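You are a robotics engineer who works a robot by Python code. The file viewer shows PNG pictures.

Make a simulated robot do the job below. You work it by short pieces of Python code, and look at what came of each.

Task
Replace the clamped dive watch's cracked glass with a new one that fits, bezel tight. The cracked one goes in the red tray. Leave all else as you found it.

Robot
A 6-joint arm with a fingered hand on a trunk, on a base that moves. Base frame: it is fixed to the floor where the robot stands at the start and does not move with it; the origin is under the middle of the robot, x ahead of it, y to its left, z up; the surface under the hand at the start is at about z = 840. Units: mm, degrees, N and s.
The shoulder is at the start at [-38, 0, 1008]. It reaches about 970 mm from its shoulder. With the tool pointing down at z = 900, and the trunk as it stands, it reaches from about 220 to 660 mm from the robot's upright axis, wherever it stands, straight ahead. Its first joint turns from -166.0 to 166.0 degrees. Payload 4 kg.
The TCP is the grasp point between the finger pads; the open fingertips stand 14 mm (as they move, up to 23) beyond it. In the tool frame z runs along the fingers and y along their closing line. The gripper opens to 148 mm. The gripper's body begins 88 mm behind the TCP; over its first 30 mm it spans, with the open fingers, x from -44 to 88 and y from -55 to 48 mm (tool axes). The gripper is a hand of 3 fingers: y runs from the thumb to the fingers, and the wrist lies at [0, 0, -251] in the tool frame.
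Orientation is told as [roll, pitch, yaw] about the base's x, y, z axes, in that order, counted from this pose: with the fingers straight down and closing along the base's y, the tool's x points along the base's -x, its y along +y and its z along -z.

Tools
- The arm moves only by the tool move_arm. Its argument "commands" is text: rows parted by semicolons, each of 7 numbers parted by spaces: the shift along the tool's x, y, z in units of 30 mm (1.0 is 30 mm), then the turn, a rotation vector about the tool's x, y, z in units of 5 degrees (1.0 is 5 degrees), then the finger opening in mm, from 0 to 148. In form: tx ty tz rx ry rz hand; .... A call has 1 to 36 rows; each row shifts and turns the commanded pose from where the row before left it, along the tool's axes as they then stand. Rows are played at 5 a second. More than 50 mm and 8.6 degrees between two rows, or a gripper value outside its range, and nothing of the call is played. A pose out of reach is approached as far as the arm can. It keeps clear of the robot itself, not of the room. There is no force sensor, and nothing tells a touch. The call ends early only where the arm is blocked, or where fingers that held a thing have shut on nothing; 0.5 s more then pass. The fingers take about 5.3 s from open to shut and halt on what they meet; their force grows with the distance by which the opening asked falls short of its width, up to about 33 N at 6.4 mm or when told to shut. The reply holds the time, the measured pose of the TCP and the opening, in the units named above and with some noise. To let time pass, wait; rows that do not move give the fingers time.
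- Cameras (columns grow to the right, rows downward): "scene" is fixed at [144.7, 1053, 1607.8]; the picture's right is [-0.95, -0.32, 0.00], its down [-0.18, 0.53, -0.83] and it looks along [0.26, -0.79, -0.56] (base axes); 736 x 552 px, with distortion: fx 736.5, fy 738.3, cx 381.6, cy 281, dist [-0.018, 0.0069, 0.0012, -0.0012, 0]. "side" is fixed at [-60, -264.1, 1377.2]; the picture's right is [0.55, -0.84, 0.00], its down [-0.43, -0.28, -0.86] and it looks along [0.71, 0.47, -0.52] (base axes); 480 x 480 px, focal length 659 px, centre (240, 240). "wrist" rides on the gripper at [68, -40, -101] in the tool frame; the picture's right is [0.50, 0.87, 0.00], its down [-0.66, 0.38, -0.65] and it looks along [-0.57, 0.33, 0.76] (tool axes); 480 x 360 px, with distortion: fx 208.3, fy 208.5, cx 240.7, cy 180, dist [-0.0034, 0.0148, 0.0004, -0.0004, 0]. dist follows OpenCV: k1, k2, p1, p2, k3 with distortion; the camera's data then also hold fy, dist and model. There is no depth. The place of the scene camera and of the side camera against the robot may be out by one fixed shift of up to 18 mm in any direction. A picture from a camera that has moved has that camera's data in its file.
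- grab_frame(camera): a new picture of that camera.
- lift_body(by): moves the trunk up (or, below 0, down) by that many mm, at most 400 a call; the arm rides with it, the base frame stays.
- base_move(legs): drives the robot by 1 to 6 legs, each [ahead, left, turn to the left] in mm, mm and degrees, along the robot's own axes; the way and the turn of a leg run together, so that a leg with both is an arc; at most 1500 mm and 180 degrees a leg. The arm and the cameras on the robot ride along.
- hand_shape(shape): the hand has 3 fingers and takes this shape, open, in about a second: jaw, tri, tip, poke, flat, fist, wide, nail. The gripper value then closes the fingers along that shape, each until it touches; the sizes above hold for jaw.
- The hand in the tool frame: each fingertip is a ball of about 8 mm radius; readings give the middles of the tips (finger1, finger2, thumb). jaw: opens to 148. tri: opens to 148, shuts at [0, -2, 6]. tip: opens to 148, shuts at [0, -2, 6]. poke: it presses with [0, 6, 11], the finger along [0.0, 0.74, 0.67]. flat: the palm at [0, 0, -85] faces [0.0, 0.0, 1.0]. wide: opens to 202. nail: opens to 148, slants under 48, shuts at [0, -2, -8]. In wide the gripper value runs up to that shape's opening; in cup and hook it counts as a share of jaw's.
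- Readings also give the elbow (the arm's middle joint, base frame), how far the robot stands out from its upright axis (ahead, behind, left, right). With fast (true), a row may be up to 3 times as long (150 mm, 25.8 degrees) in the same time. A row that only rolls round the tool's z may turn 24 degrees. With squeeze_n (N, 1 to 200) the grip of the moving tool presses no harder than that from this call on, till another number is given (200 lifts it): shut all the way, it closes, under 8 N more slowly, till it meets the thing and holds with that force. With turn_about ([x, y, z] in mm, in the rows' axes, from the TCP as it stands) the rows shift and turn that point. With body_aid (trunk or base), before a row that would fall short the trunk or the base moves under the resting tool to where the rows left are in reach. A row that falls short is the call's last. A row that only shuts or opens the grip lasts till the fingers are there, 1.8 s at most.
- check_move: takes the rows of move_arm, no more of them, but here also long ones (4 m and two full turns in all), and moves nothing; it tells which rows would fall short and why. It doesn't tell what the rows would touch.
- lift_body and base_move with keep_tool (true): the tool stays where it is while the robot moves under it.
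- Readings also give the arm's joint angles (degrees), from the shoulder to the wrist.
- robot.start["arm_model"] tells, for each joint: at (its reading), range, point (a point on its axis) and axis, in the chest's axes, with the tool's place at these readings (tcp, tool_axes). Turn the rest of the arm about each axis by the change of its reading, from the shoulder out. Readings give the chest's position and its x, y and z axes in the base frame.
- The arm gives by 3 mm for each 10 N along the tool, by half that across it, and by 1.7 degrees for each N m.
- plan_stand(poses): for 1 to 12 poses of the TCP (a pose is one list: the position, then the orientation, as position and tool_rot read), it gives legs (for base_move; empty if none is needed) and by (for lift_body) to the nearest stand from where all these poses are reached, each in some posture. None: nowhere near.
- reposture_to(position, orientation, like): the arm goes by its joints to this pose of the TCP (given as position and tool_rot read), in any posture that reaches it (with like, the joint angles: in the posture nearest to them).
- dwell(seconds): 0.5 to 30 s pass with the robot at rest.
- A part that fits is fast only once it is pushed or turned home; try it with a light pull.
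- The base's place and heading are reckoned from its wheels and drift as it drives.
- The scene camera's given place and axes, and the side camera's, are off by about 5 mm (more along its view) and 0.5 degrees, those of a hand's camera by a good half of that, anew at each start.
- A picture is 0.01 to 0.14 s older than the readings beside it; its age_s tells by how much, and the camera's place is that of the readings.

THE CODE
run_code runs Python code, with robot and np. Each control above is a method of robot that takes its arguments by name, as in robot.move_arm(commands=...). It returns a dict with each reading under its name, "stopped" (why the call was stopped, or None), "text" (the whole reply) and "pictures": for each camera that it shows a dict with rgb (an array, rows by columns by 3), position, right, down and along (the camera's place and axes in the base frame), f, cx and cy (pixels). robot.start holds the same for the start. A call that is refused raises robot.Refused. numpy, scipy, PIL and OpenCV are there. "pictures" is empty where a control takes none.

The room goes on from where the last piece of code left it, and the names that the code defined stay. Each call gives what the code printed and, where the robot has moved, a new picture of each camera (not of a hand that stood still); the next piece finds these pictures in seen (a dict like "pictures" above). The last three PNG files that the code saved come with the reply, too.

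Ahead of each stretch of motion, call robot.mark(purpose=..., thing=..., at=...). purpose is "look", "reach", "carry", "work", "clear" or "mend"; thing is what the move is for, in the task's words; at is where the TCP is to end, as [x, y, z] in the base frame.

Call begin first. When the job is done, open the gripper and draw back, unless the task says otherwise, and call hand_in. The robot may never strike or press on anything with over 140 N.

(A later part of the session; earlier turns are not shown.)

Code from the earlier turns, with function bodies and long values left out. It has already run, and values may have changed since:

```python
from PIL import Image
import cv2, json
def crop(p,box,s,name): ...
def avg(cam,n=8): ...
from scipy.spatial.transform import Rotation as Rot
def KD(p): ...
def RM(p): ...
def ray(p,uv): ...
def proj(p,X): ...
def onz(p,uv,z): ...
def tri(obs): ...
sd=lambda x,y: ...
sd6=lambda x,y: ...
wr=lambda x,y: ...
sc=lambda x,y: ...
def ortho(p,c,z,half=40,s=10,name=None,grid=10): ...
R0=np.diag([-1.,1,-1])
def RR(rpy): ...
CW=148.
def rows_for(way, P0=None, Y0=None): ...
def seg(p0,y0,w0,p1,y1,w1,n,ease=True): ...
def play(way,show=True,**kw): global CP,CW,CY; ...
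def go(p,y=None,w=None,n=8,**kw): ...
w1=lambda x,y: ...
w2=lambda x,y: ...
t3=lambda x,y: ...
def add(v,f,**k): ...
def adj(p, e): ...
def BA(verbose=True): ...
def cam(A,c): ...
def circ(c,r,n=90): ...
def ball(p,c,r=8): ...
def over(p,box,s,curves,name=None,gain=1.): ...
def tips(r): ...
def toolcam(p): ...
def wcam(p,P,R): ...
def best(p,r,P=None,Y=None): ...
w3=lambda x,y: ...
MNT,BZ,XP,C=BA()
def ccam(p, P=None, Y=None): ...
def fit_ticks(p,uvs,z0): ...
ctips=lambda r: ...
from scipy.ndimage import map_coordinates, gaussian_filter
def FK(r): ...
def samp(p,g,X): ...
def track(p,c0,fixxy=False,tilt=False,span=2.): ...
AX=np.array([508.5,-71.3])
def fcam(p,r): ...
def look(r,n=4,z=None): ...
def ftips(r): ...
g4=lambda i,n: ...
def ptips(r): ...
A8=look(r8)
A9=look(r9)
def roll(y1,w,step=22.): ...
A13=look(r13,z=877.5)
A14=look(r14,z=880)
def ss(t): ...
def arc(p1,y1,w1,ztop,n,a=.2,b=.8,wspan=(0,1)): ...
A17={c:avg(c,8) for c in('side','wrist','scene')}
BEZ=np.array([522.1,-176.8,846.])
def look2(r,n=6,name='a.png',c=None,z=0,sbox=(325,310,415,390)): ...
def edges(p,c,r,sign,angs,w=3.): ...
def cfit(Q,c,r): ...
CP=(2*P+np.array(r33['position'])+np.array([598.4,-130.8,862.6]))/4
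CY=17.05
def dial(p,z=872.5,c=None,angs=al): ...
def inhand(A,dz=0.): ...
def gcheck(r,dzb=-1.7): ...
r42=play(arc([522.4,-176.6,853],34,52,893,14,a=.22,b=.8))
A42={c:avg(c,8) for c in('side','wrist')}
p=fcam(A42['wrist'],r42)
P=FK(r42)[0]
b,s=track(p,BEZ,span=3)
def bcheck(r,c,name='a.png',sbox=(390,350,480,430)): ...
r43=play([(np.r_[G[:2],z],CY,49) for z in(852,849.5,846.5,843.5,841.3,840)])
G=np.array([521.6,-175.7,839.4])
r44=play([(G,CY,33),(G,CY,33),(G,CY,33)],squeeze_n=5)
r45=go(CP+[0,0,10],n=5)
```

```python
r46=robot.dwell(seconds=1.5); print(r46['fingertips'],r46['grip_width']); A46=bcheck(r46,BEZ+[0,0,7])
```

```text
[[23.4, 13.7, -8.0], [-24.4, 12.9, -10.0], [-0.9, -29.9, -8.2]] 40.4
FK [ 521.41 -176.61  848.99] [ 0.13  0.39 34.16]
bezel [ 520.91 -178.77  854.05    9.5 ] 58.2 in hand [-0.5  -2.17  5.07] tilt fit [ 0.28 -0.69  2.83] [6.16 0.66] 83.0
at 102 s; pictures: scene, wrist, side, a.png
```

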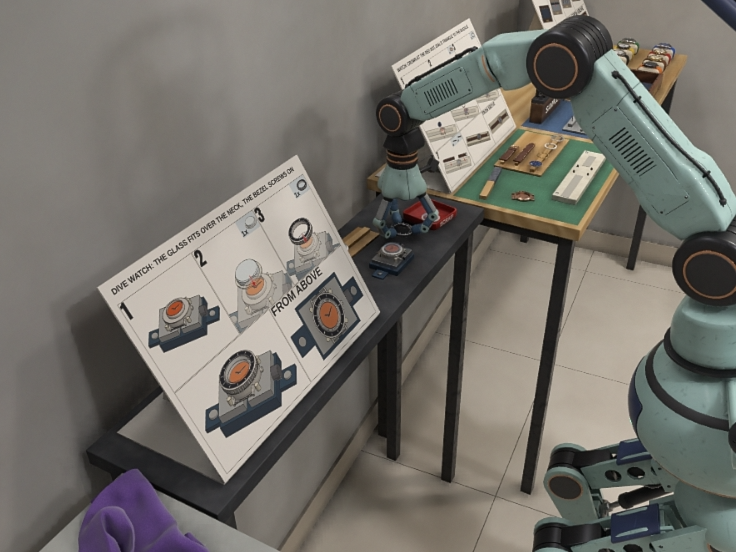

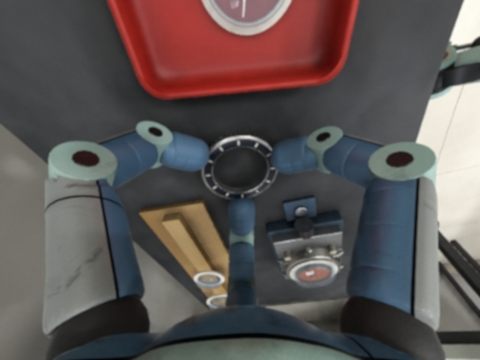

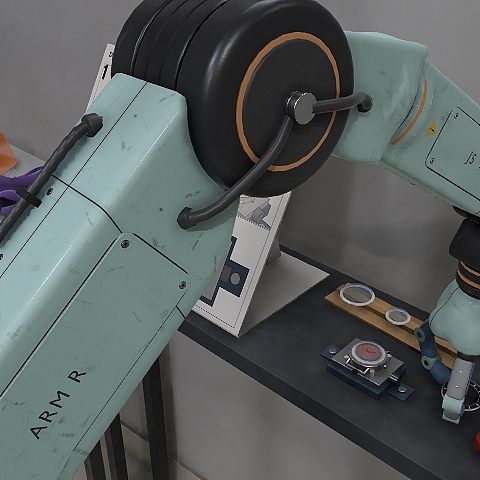

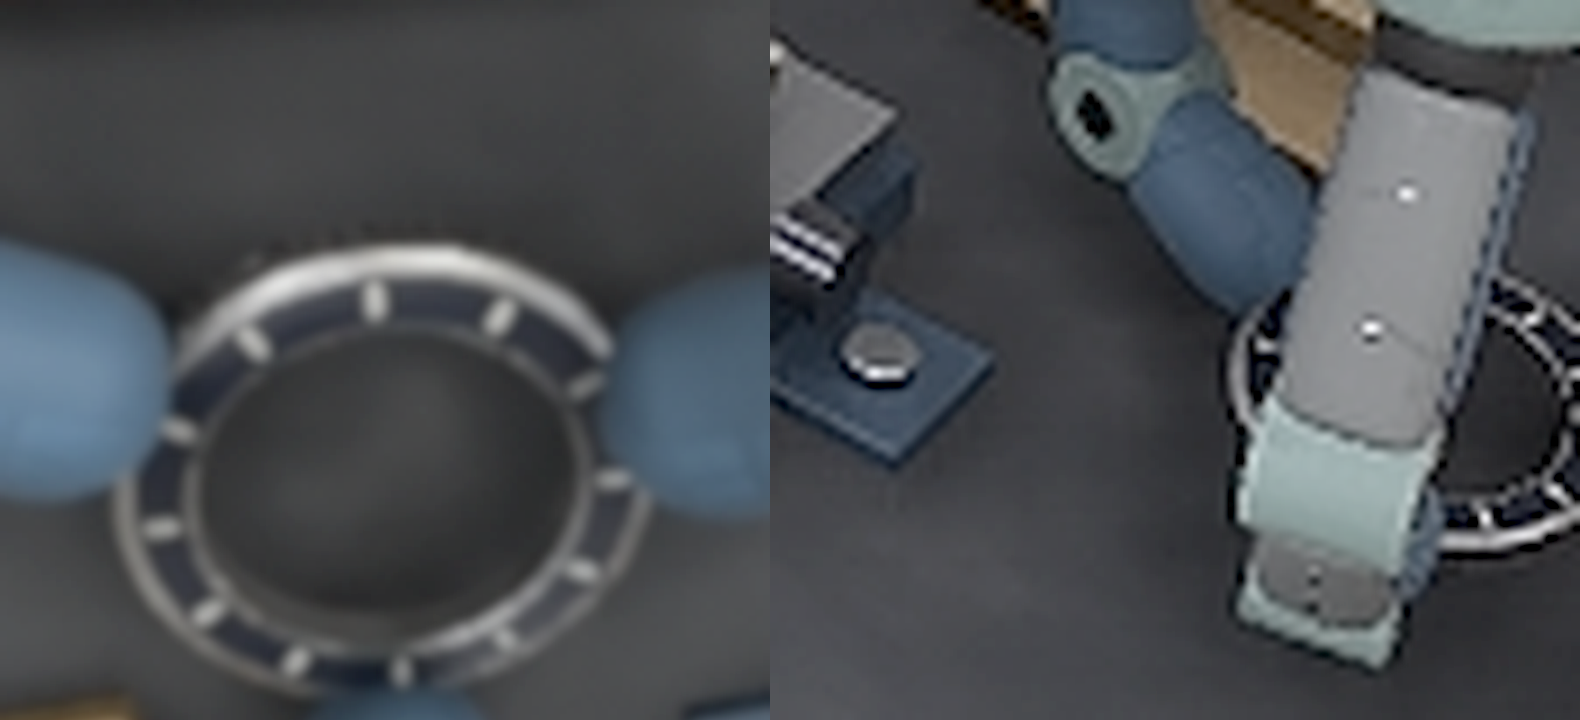

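```python
CR=RR([0,0,CY])
def rows_g(way):
    P=CP.copy();R=CR.copy();out=[]
    for p,Rn,w in way:
        out.append('%.5f %.5f %.5f %.5f %.5f %.5f %.2f'%(*(R.T@(p-P)/30),*(np.degrees(Rot.from_matrix(R.T@Rn).as_rotvec())/5),w));P=p;R=Rn
    return '; '.join(out)
def playg(way,**kw):
    global CP,CR,CW
    r=robot.move_arm(commands=rows_g(way),**kw); CP,CR,CW=way[-1][0].copy(),way[-1][1].copy(),way[-1][2]
    print('cmd',CP,Rot.from_matrix(CR@R0).as_euler('xyz',degrees=True),CW,'| t',r['clock'],'pos',r['position'],'rot',r['tool_rot'],'w',r['grip_width'],'tips',r['fingertips'],'j',r['joint angles'],'stopped',r['stopped'])
    return r
Rg=CR.copy(); ct=Rg.T@np.array([0.2,-0.8,3.0]); nb=np.array([-np.tan(np.radians(6.0)),-np.tan(np.radians(.6)),1]); nb/=np.linalg.norm(nb)
ax_=np.cross(nb,[0,0,1.]); Qv=ax_/np.linalg.norm(ax_)*np.arccos(nb[2])
def bpose(B,psi,lev=1.,w=33):
    R=Rot.from_euler('z',psi,degrees=True).as_matrix()@Rot.from_rotvec(Qv*lev).as_matrix()@Rg; return (np.array(B,float)-R@ct,R,w)
B0=CP+Rg@ct; B1=np.array([508.3,-70.0,886.]); n=18; way=[]
for i in range(1,n+1):
    t=i/n; z=B0[2]+(896-B0[2])*ss(t/.5) if t<.55 else 896+(B1[2]-896)*ss((t-.65)/.35)
    way.append(bpose(np.r_[B0[:2]+(B1[:2]-B0[:2])*ss((t-.22)/.65),z],26*ss((t-.1)/.8),ss((t-.1)/.8)))
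ck=robot.check_move(commands=rows_g(way+[bpose(B1-[0,0,9],26-20*i) for i in range(17)])); print(ck['text'])
if ck['text'].startswith('every'):
    robot.mark(purpose='carry',thing='bezel',at=[*AX,874.5])
    r47=playg(way); CB=B1.copy(); PSI=26.; A47=bcheck(r47,B1,sbox=(325,305,415,385)); print(track(cam(A47,'side'),B1,span=3))
```

```text
every row is in reach
fingertips at the last pose, as now bent (base frame): [[498.0, -95.0, 884.0], [491.0, -49.0, 881.0], [537.0, -65.0, 880.0]]
cmd [507.5  -69.53 883.03] [ 2.87  5.31 60.13] 33 | t 105.7 pos [508.1, -70.4, 884.1] rot [3.0, 5.4, 60.2] w 43.9 tips [[24.2, 12.8, -9.2], [-24.0, 12.3, -9.2], [0.3, -31.3, -8.6]] j [6.0, 26.3, 0.0, 84.5, -2.8, 63.1, -154.6] stopped None
FK [507.27 -69.66 883.43] [ 3.05  5.36 60.19]
bezel [508.71 -71.65 887.56   3.6 ] 62.7 in hand [ 1.44 -1.99  4.13] tilt fit [ 1.44 -1.99  4.13] [0.02 0.22] 62.7
(array([511.42, -71.52, 885.98,   3.01,   0.  ,   0.  ]), np.float64(28.9))
at 106 s; pictures: scene, wrist, side, a.png
```

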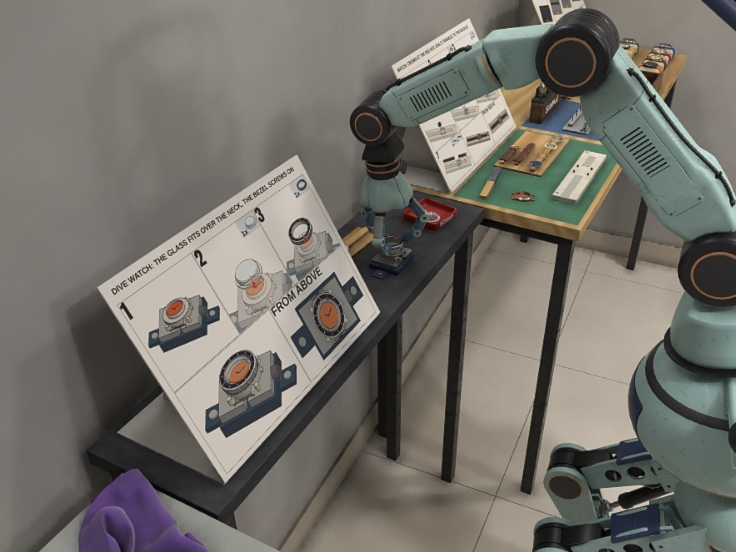

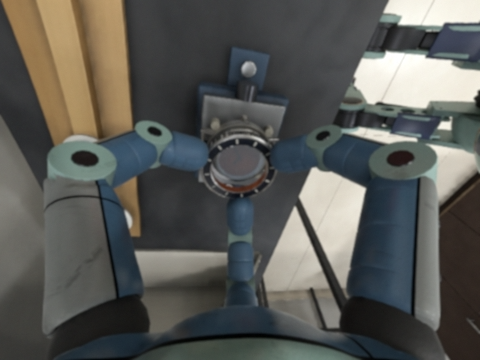

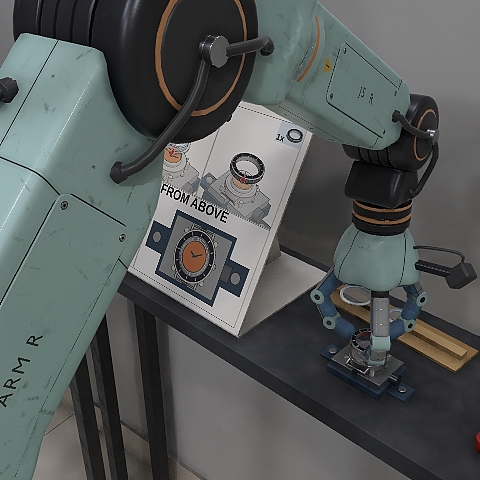

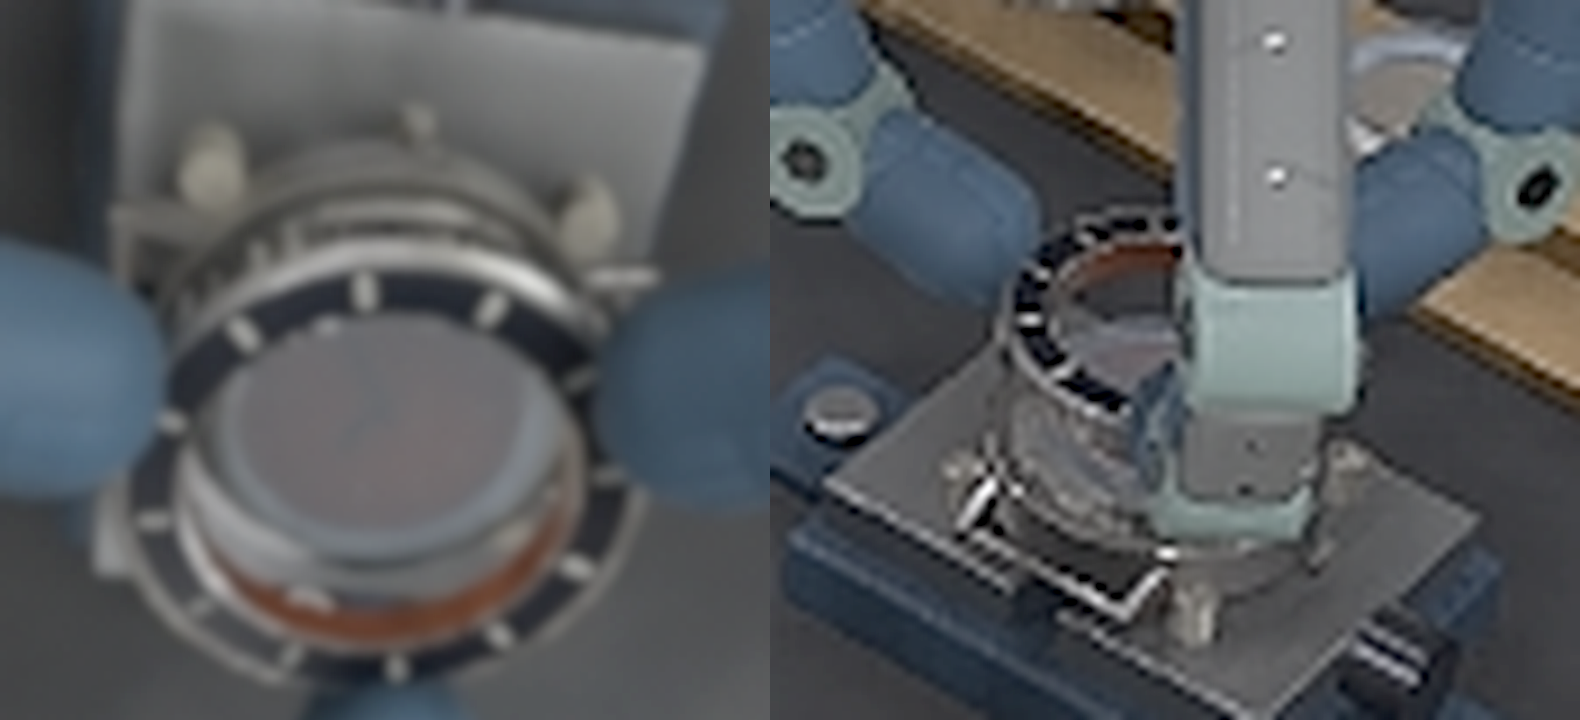

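```python
def clamp_off(A,Aref,z=859.):
    pr=fcam(Aref['wrist'],Aref['r']); br,_=track(pr,np.r_[AX,877]); p=fcam(A['wrist'],A['r'])
    c=np.array([503.,-100.]); a=ortho(pr,c,z,32,8,grid=0); b=ortho(p,c,z,32,8,grid=0)
    f=lambda im:np.hypot(*np.gradient(gaussian_filter(np.log(im.astype(float).mean(2)+10),2))).astype(np.float32)
    T=f(a)[30:-30,215:400]; M=cv2.matchTemplate(f(b)[:,185:430],T,cv2.TM_CCOEFF_NORMED); j,i=np.unravel_index(M.argmax(),M.shape)
    d=-np.array([j-30,i-30])/8; Image.fromarray(np.hstack([a,b])).save('b.png'); return br[:2]+d,br[:3],M.max()
for Ar in(A8,A9,A13,A14): print(clamp_off(A47,Ar))
p=cam(A47,'side'); over(p,(342,312,402,372),14,[circ(np.r_[BZ[:2],886.2],19.42),circ(np.r_[BZ[:2],886.2],22.5)],'a.png',1.4)
```

```text
(array([507.13, -70.49]), array([508.38, -70.61, 876.71]), np.float32(0.8710735))
(array([507.55, -70.33]), array([507.68, -70.2 , 875.91]), np.float32(0.92221045))
(array([507.16, -70.68]), array([507.78, -71.3 , 877.41]), np.float32(0.8633691))
(array([507.79, -70.91]), array([507.66, -71.79, 877.4 ]), np.float32(0.92744523))
at 106 s; pictures: b.png, a.png
```

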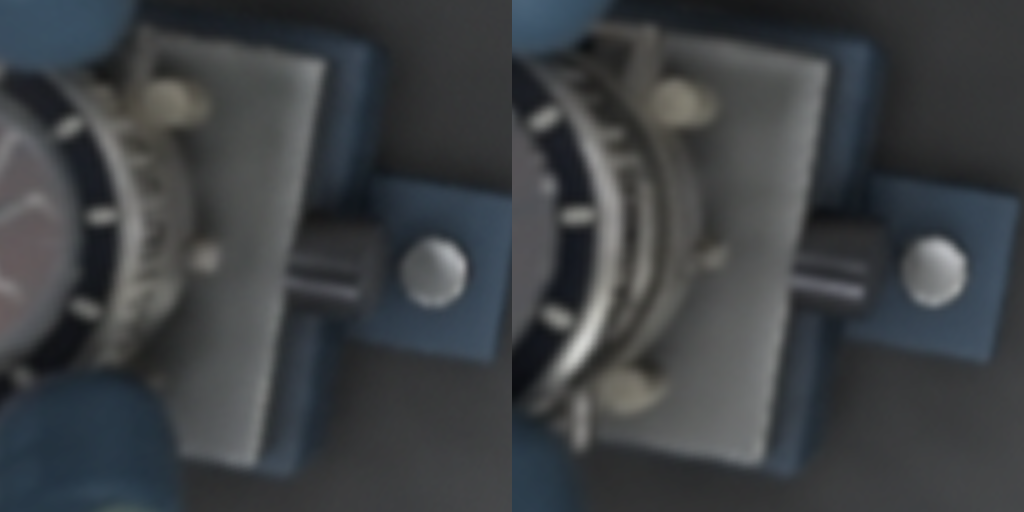

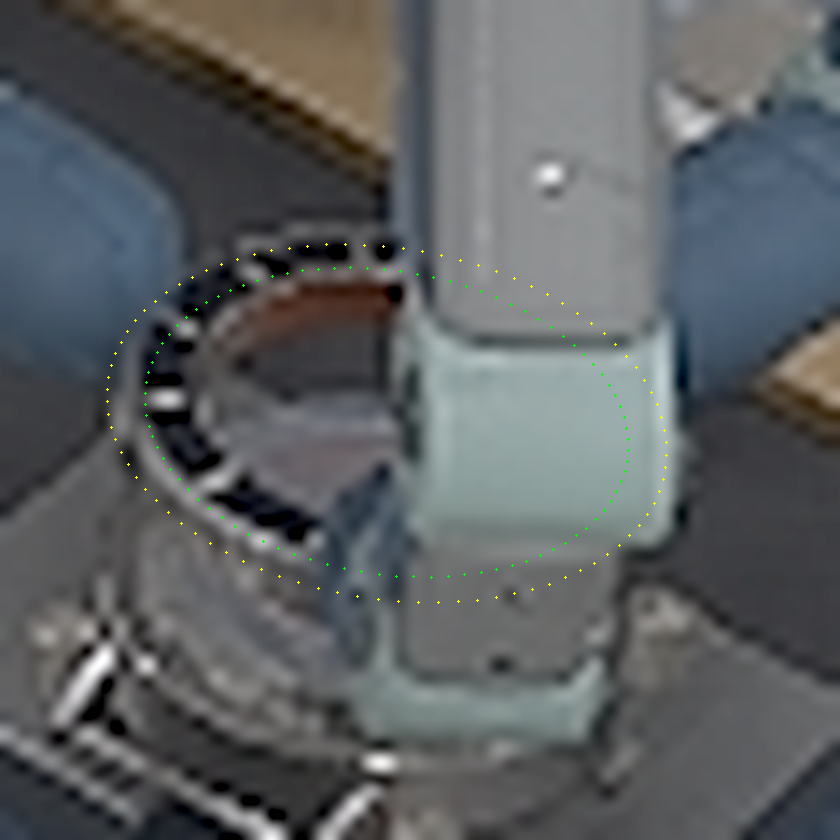

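```python
ct=CR.T@np.array([1.4,-1.8,3.9]); CB=CP+CR@ct; print(CB)
CB[:2]+=[-1.3,.9]
robot.mark(purpose='carry',thing='bezel',at=list(bpose(np.r_[CB[:2],877],PSI)[0]))
r48=playg([bpose(np.r_[CB[:2],z],PSI) for z in(886,884.3,882.5,881.3)]); CB[2]=881.3
A48=bcheck(r48,CB,'c.png',sbox=(325,305,415,385)); print(track(cam(A48,'side'),CB,span=2))
for Ar in(A9,A14): print(clamp_off(A48,Ar))
p=cam(A48,'side'); z=A48['b'][2]-.5; over(p,(342,318,402,378),14,[circ(np.r_[BZ[:2],z],19.42),circ(np.r_[BZ[:2],z],22.5)],'a.png',1.4)
```

```text
[508.9  -71.33 886.93]
cmd [506.2  -68.63 877.4 ] [ 2.87  5.31 60.13] 33 | t 106.9 pos [506.9, -68.6, 877.8] rot [3.0, 5.3, 60.2] w 40.5 tips [[24.2, 12.8, -9.2], [-23.1, 10.3, -9.6], [0.0, -29.9, -8.3]] j [5.9, 26.5, 0.0, 85.0, -2.8, 62.3, -154.4] stopped None
FK [506.83 -68.66 878.7 ] [ 2.96  5.29 60.11]
bezel [507.13 -67.29 877.45   4.41] 40.8 in hand [ 0.3   1.37 -1.26] tilt fit [ 0.71 -0.97  2.09] [ 1.95 -5.98] 57.3
(array([531.15, -62.44, 858.15,   3.74,   0.  ,   0.  ]), np.float64(27.9))
(array([507.93, -69.83]), array([507.68, -70.2 , 875.91]), np.float32(0.93021935))
(array([508.16, -70.29]), array([507.66, -71.79, 877.4 ]), np.float32(0.9342522))
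at 107 s; pictures: scene, wrist, side, c.png, b.png, a.png
```

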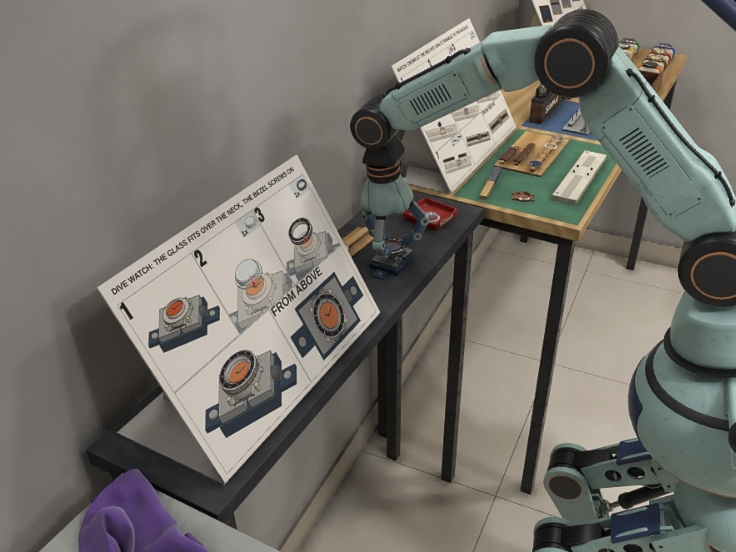

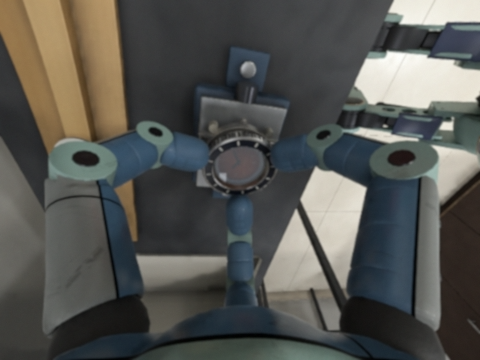

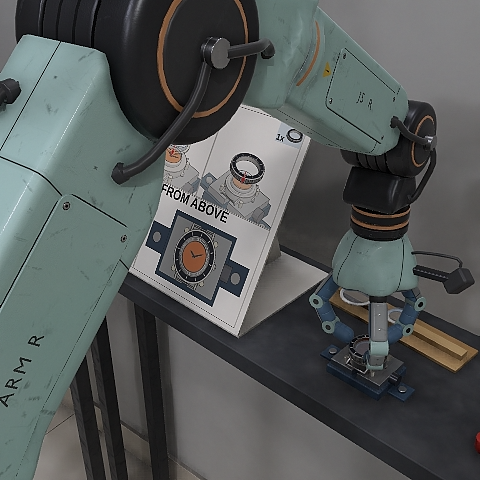

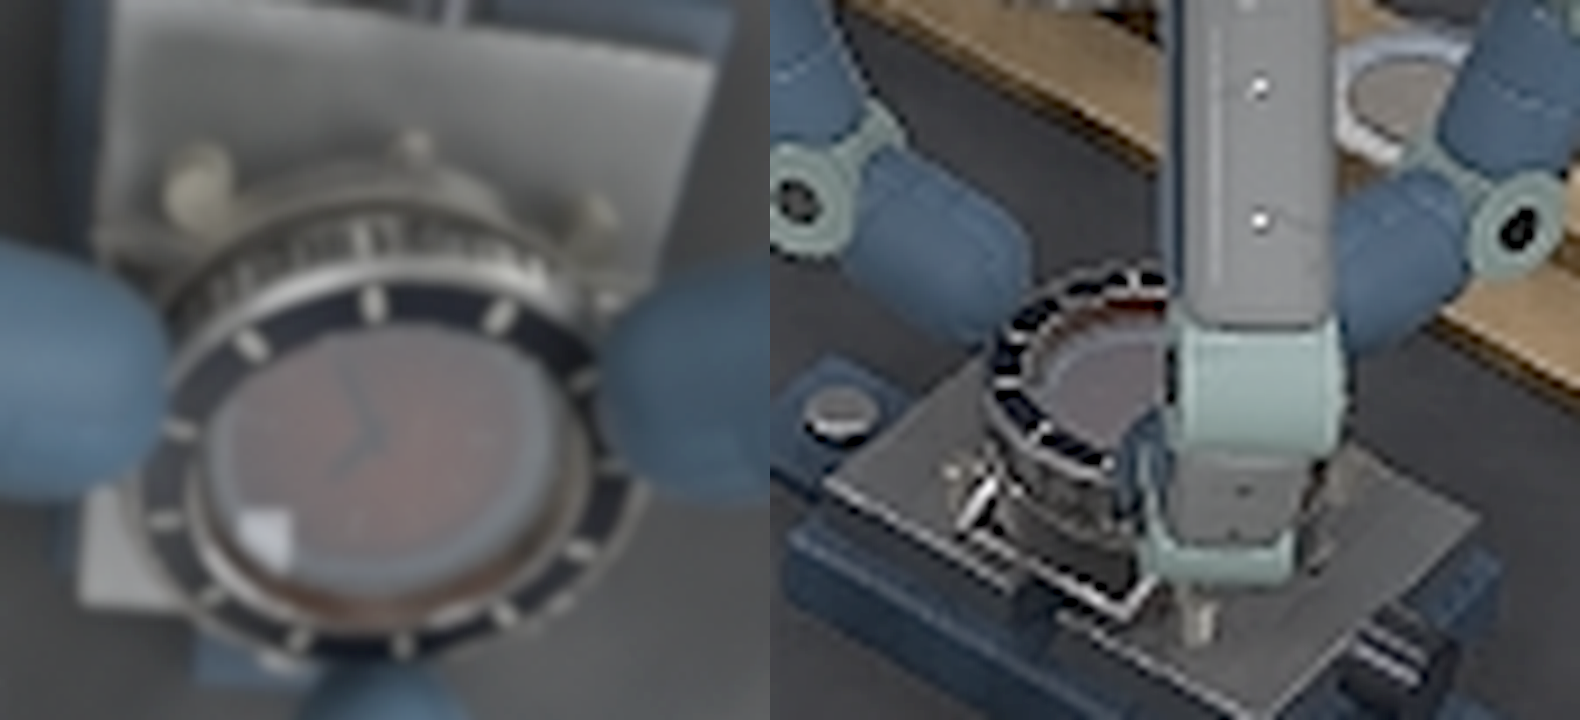

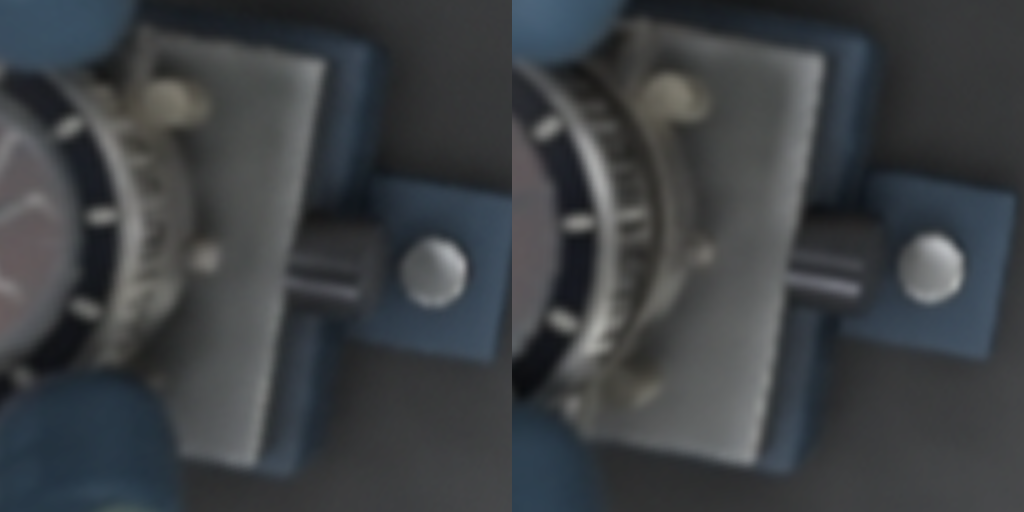

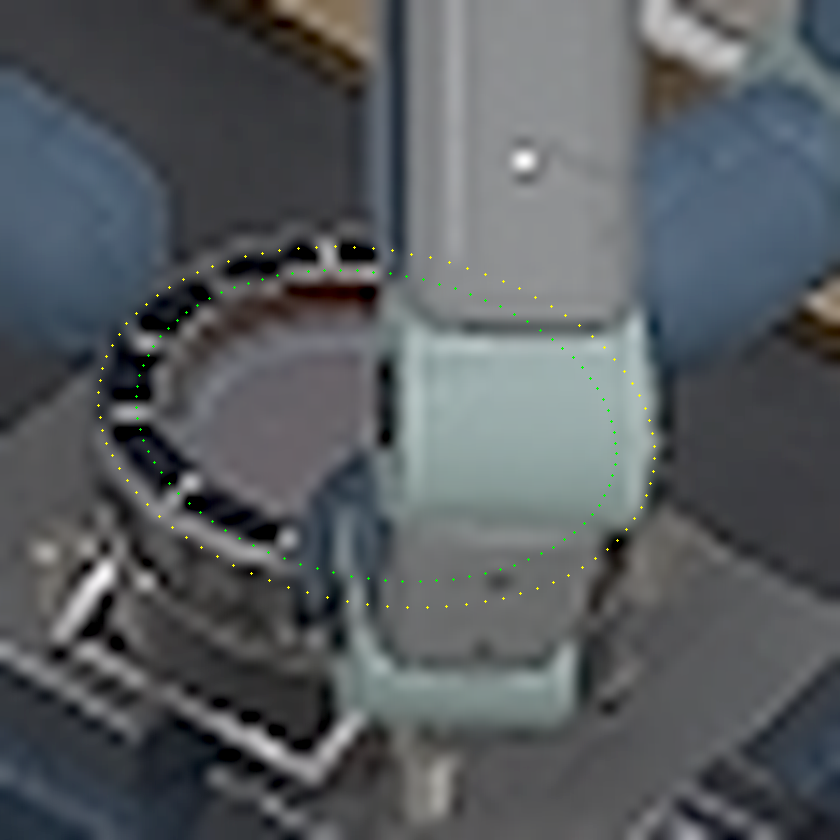

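```python
CB[:2]+=[.5,-.5]
robot.mark(purpose='carry',thing='bezel',at=list(bpose(np.r_[CB[:2],879],PSI)[0]))
r49=playg([bpose(np.r_[CB[:2],z],PSI) for z in(880.6,879.7,879.)]+[bpose(np.r_[CB[:2],879.],PSI),bpose(np.r_[CB[:2],879.],PSI,w=50),bpose(np.r_[CB[:2],879.],PSI,w=50)]); CB[2]=879
A49=bcheck(r49,np.r_[AX,877.5],'c.png',sbox=(325,305,415,385)); print(track(cam(A49,'side'),np.r_[BZ[:2],877],True))
for Ar in(A9,A14): print(clamp_off(A49,Ar))
Image.fromarray(np.hstack([over(cam(A,'side'),(342,322,398,378),13,[circ(np.r_[BZ[:2],877],22.5)],None,1.4) for A in(A49,A14)])).save('a.png')
```

```text
cmd [506.7  -69.13 875.1 ] [ 2.87  5.31 60.13] 50 | t 108.8 pos [507.1, -68.1, 874.6] rot [3.1, 5.4, 60.1] w 50.3 tips [[28.9, 15.6, -6.6], [-28.3, 16.1, -7.1], [-0.2, -33.2, -6.8]] j [5.9, 26.8, 0.0, 85.0, -2.8, 62.1, -154.5] stopped None
FK [507.1  -68.71 875.75] [ 3.06  5.32 60.23]
bezel [507.93 -69.96 877.79   3.93] 71.5 in hand [ 0.83 -1.25  2.03] tilt fit [ 0.75 -1.41  2.26] [ 0.72 -0.26] 72.2
(array([508.53, -71.25, 877.99,   5.9 ,   0.  ,   0.  ]), np.float64(30.5))
(array([507.8 , -69.45]), array([507.68, -70.2 , 875.91]), np.float32(0.9492363))
(array([508.04, -70.04]), array([507.66, -71.79, 877.4 ]), np.float32(0.9559494))
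at 109 s; pictures: scene, wrist, side, c.png, b.png, a.png
```

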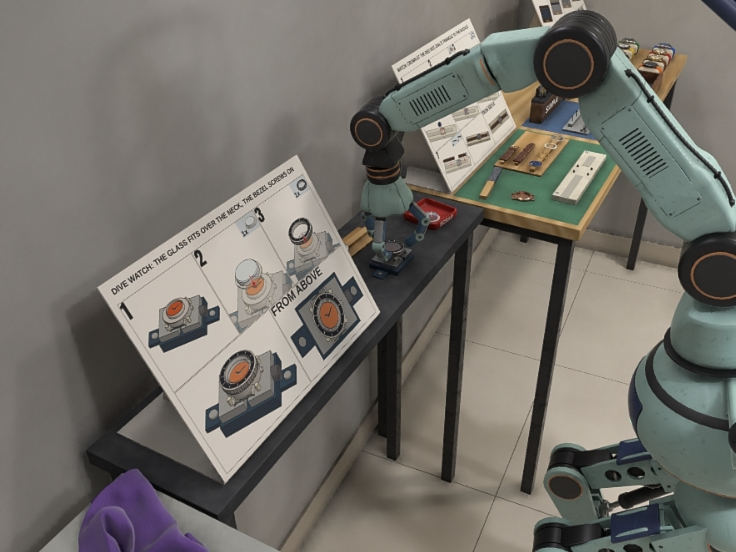

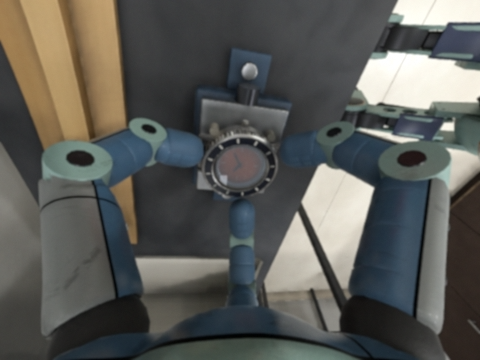

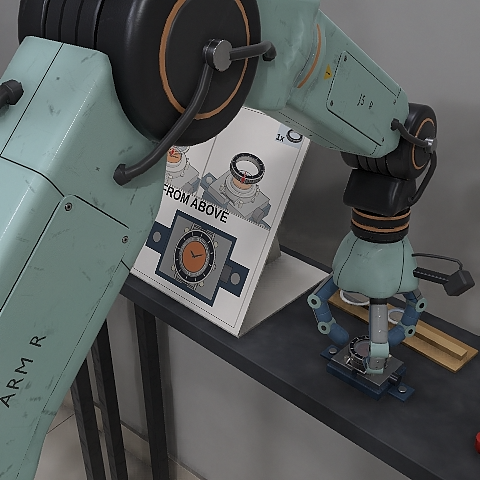

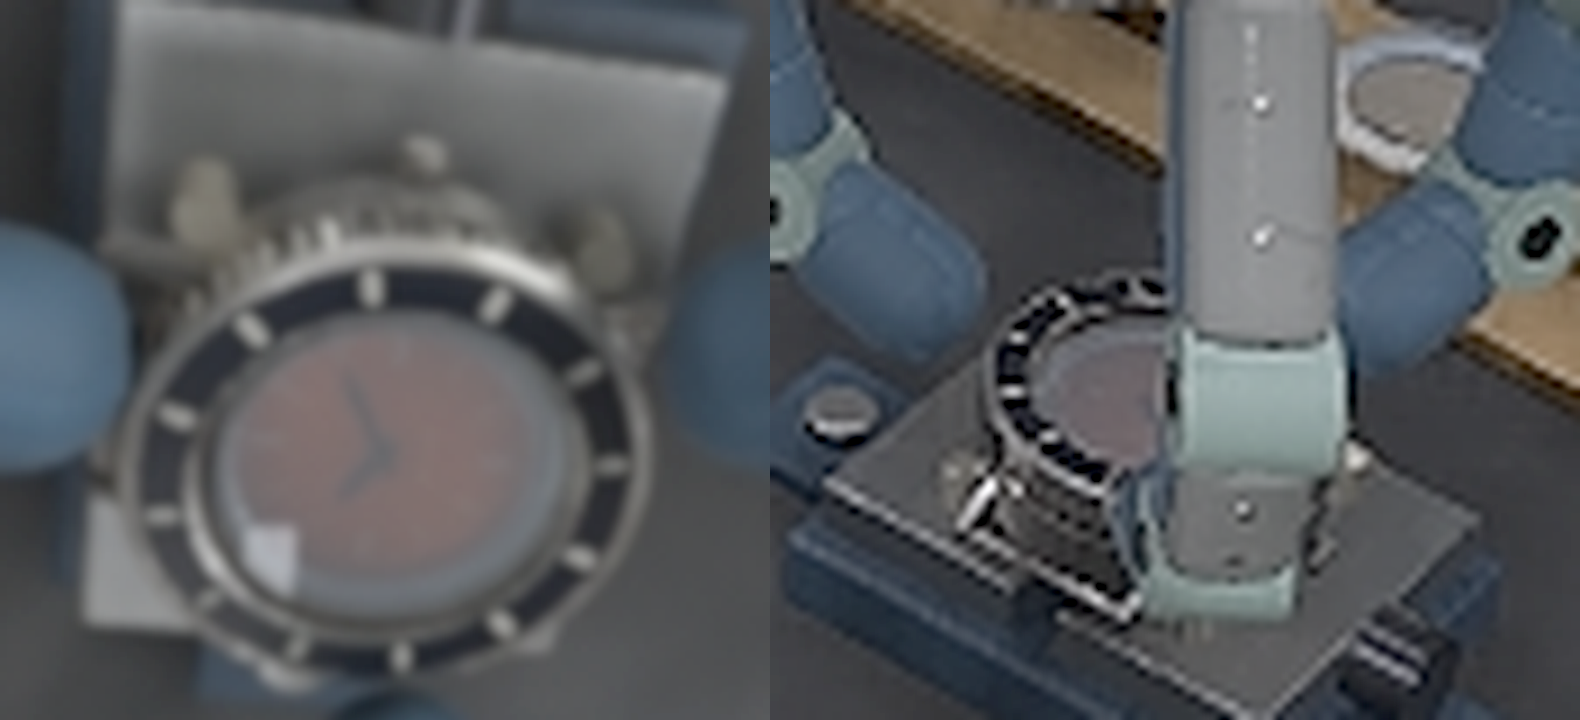

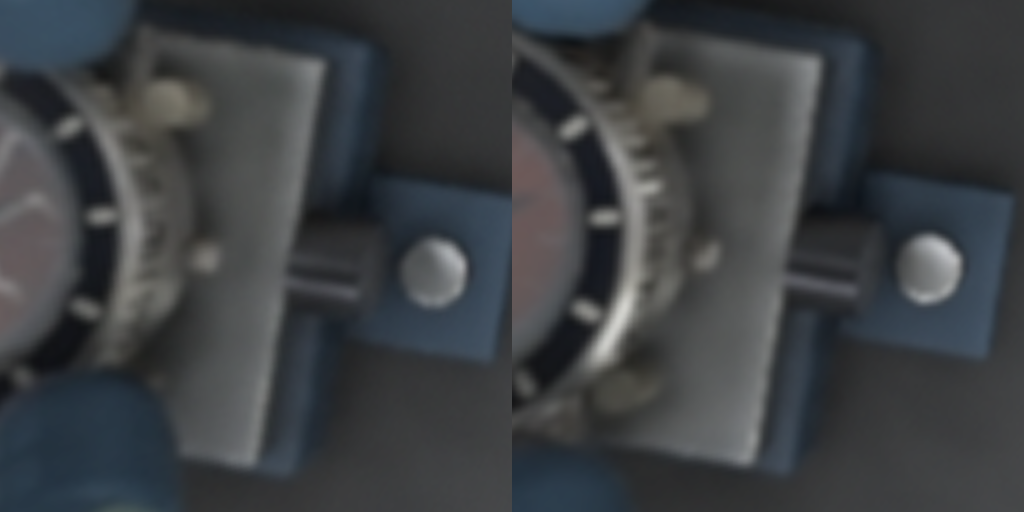

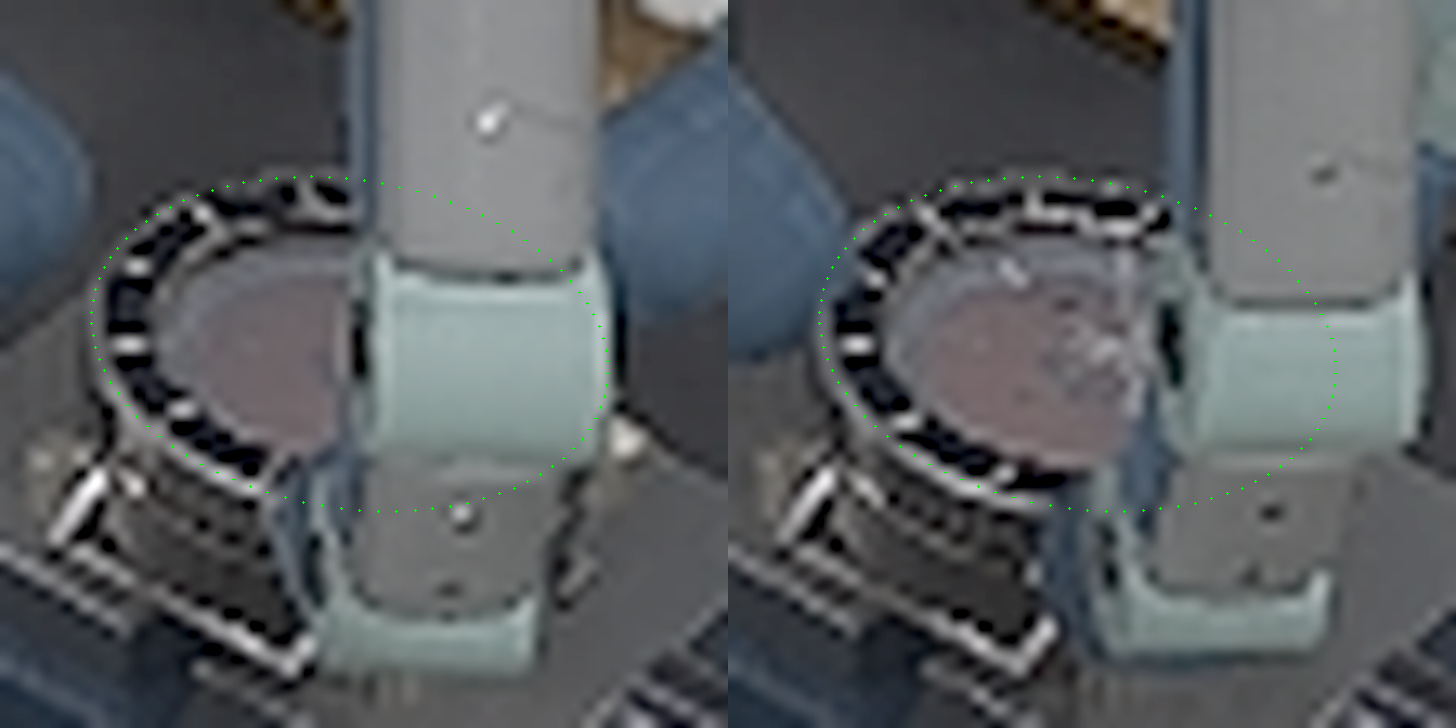

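```python
from scipy.spatial.transform import Slerp
G=np.array([507.8,-70.4,869.2]); Rt=RR([0,0,66]); sl=Slerp([0,1],Rot.from_matrix([CR,Rt]))
robot.mark(purpose='reach',thing='bezel',at=list(G))
r50=playg([(CP+(G-CP)*ss(t),sl(ss(t)).as_matrix(),50) for t in np.arange(1,6)/5]); CY=66.
A50=bcheck(r50,np.r_[AX,877.5],'b.png',sbox=(325,305,415,385)); off=(A50['b'][:3]-FK(r50)[0])
if np.linalg.norm(off[:2])<2:
    G[:2]+=off[:2]*.8
    r51=play([(G,CY,50),(G,CY,35),(G,CY,35)],squeeze_n=12); A51=bcheck(r51,np.r_[AX,877.5],'a.png',sbox=(325,305,415,385))
```

```text
cmd [507.8 -70.4 869.2] [ 0.  0. 66.] 50 | t 110.1 pos [509.8, -70.6, 869.0] rot [0.1, 0.1, 66.2] w 50.1 tips [[28.9, 15.6, -6.6], [-28.3, 16.1, -7.1], [-0.2, -33.2, -6.8]] j [7.9, 24.5, 0.0, 90.1, 1.8, 54.5, -165.0] stopped None
FK [508.3  -71.56 870.02] [ 0.11  0.09 66.2 ]
bezel [508.19 -71.29 878.03   4.14] 74.6 in hand [-0.11  0.27  8.02] tilt fit [-0.19  0.48  7.77] [ 0.25 -0.18] 74.7
cmd [507.71 -70.19 869.2 ] 66.0 35 | t 111.3 pos [507.0, -70.0, 867.3] rot [0.1, 0.1, 66.2] w 40.8 tips [[24.6, 12.1, -9.4], [-24.4, 13.0, -8.7], [0.4, -29.1, -8.2]] j [7.8, 24.5, 0.0, 90.4, 1.8, 54.2, -164.9] stopped None
FK [507.53 -70.43 868.41] [ 0.11  0.08 66.2 ]
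bezel [507.73 -70.87 878.24   3.81] 74.4 in hand [ 0.2  -0.44  9.83] tilt fit [ 0.24 -0.84 10.36] [0.84 0.02] 74.8
at 111 s; pictures: scene, wrist, side, b.png, a.png
```

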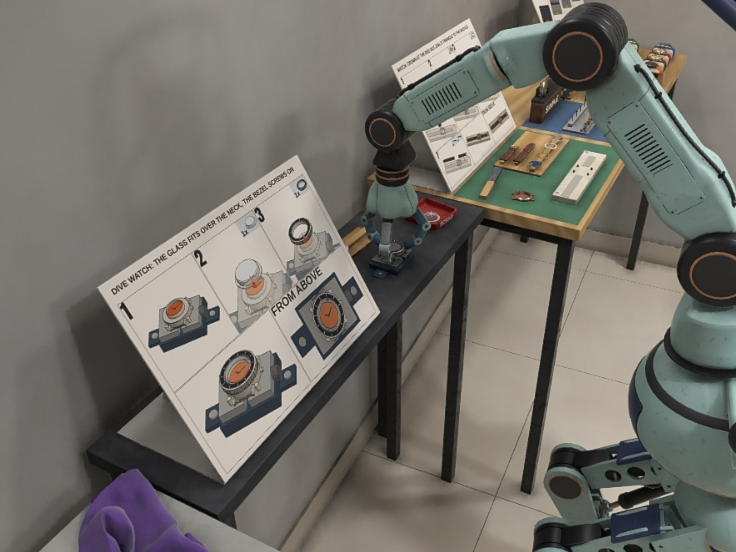

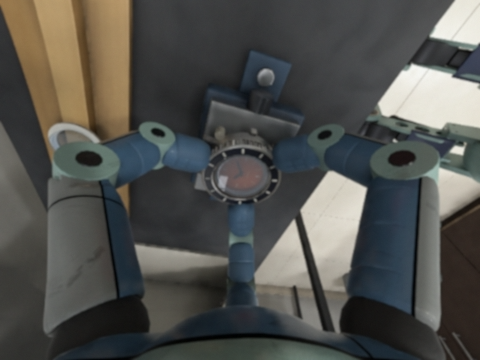

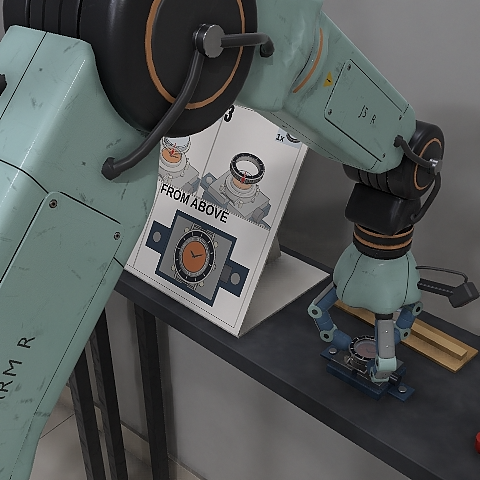

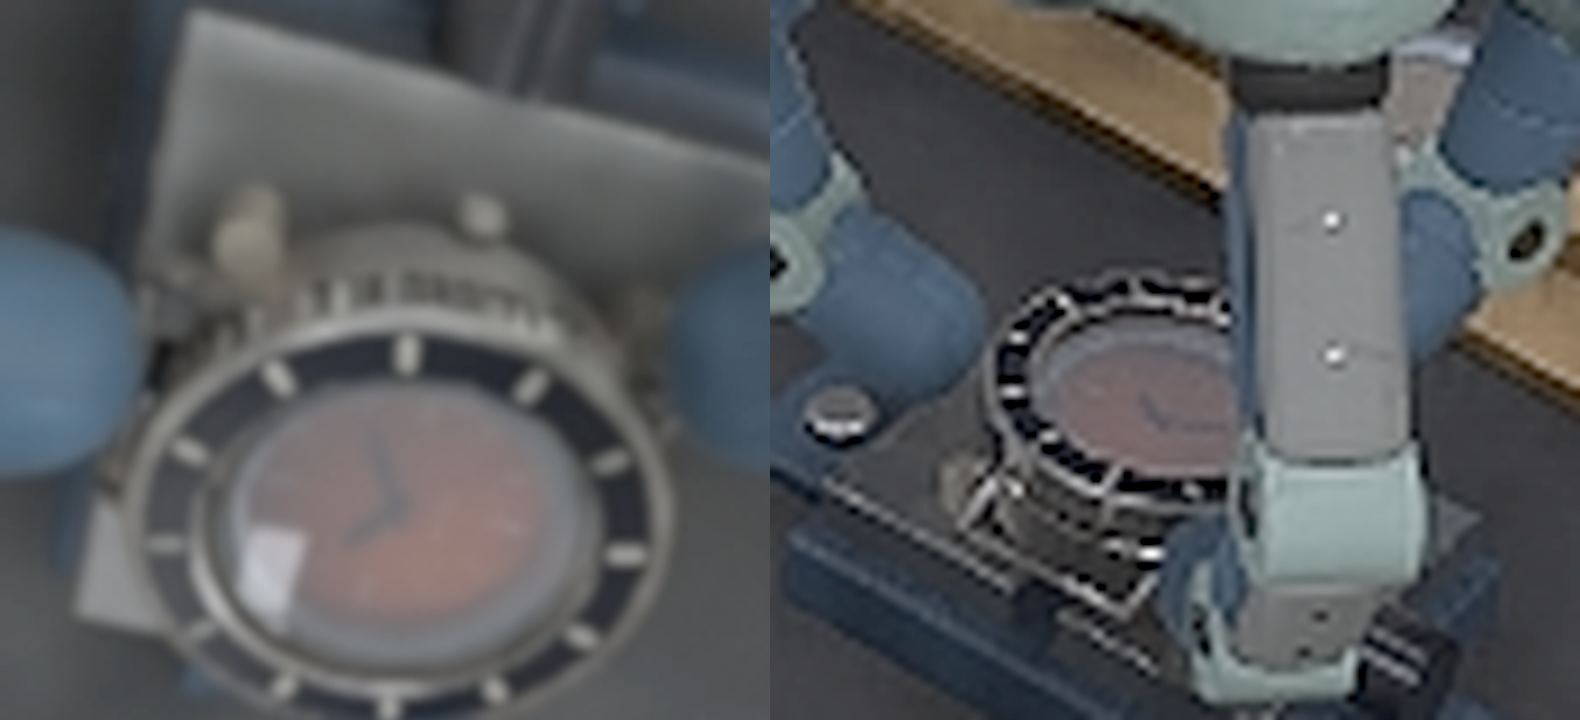

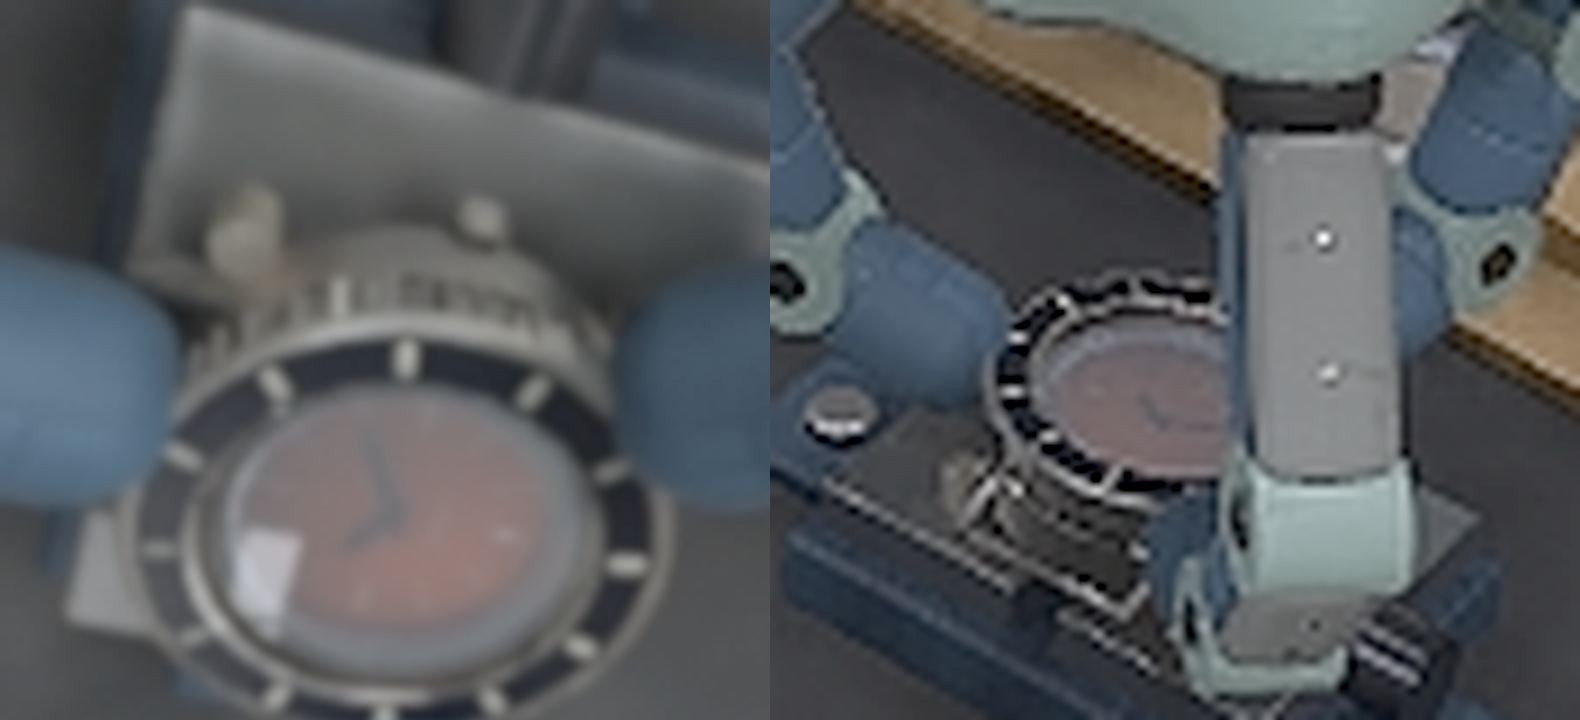

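```python
def sview(r,z=877):
    A=bcheck(r,np.r_[AX,z],'a.png',sbox=(325,305,415,385)); print('side',track(cam(A,'side'),np.r_[BZ[:2],z-1.5],True)); ptips(r); return A
G=np.array([508.2,-70.9,868.0]); P0=CP.copy(); y0=CY
robot.mark(purpose='work',thing='bezel',at=list(G))
way=[(P0+(G-P0)*i/4,y0-8*i,35) for i in range(1,5)]+[(G,y0-32-15*i,35) for i in range(1,12)]
r52=play(way); A52=sview(r52)
```

```text
cmd [508.2 -70.9 868. ] -131.0 35 | t 114.7 pos [508.8, -71.5, 867.2] rot [-0.1, -0.3, -131.0] w 40.6 tips [[24.7, 14.4, -8.8], [-23.1, 14.2, -8.6], [0.4, -29.1, -8.2]] j [7.8, 24.7, 0.0, 90.2, 1.6, 54.3, 32.3] stopped None
FK [508.42 -71.16 867.47] [  -0.09   -0.31 -130.89]
bezel [508.4  -70.08 877.27 -11.23] 60.9 in hand [-0.02  1.09  9.8 ] tilt fit [-0.03  1.05  9.74] [-0.1  -0.22] 60.9
side (array([508.53, -71.25, 876.63, -10.99,   0.  ,   0.  ]), np.float64(71.5))
tips r [28.61 26.96 29.24] ang [ 19.2  -99.44 138.13] z [876.11 876.17 875.72]
at 115 s; pictures: scene, wrist, side, a.png
```

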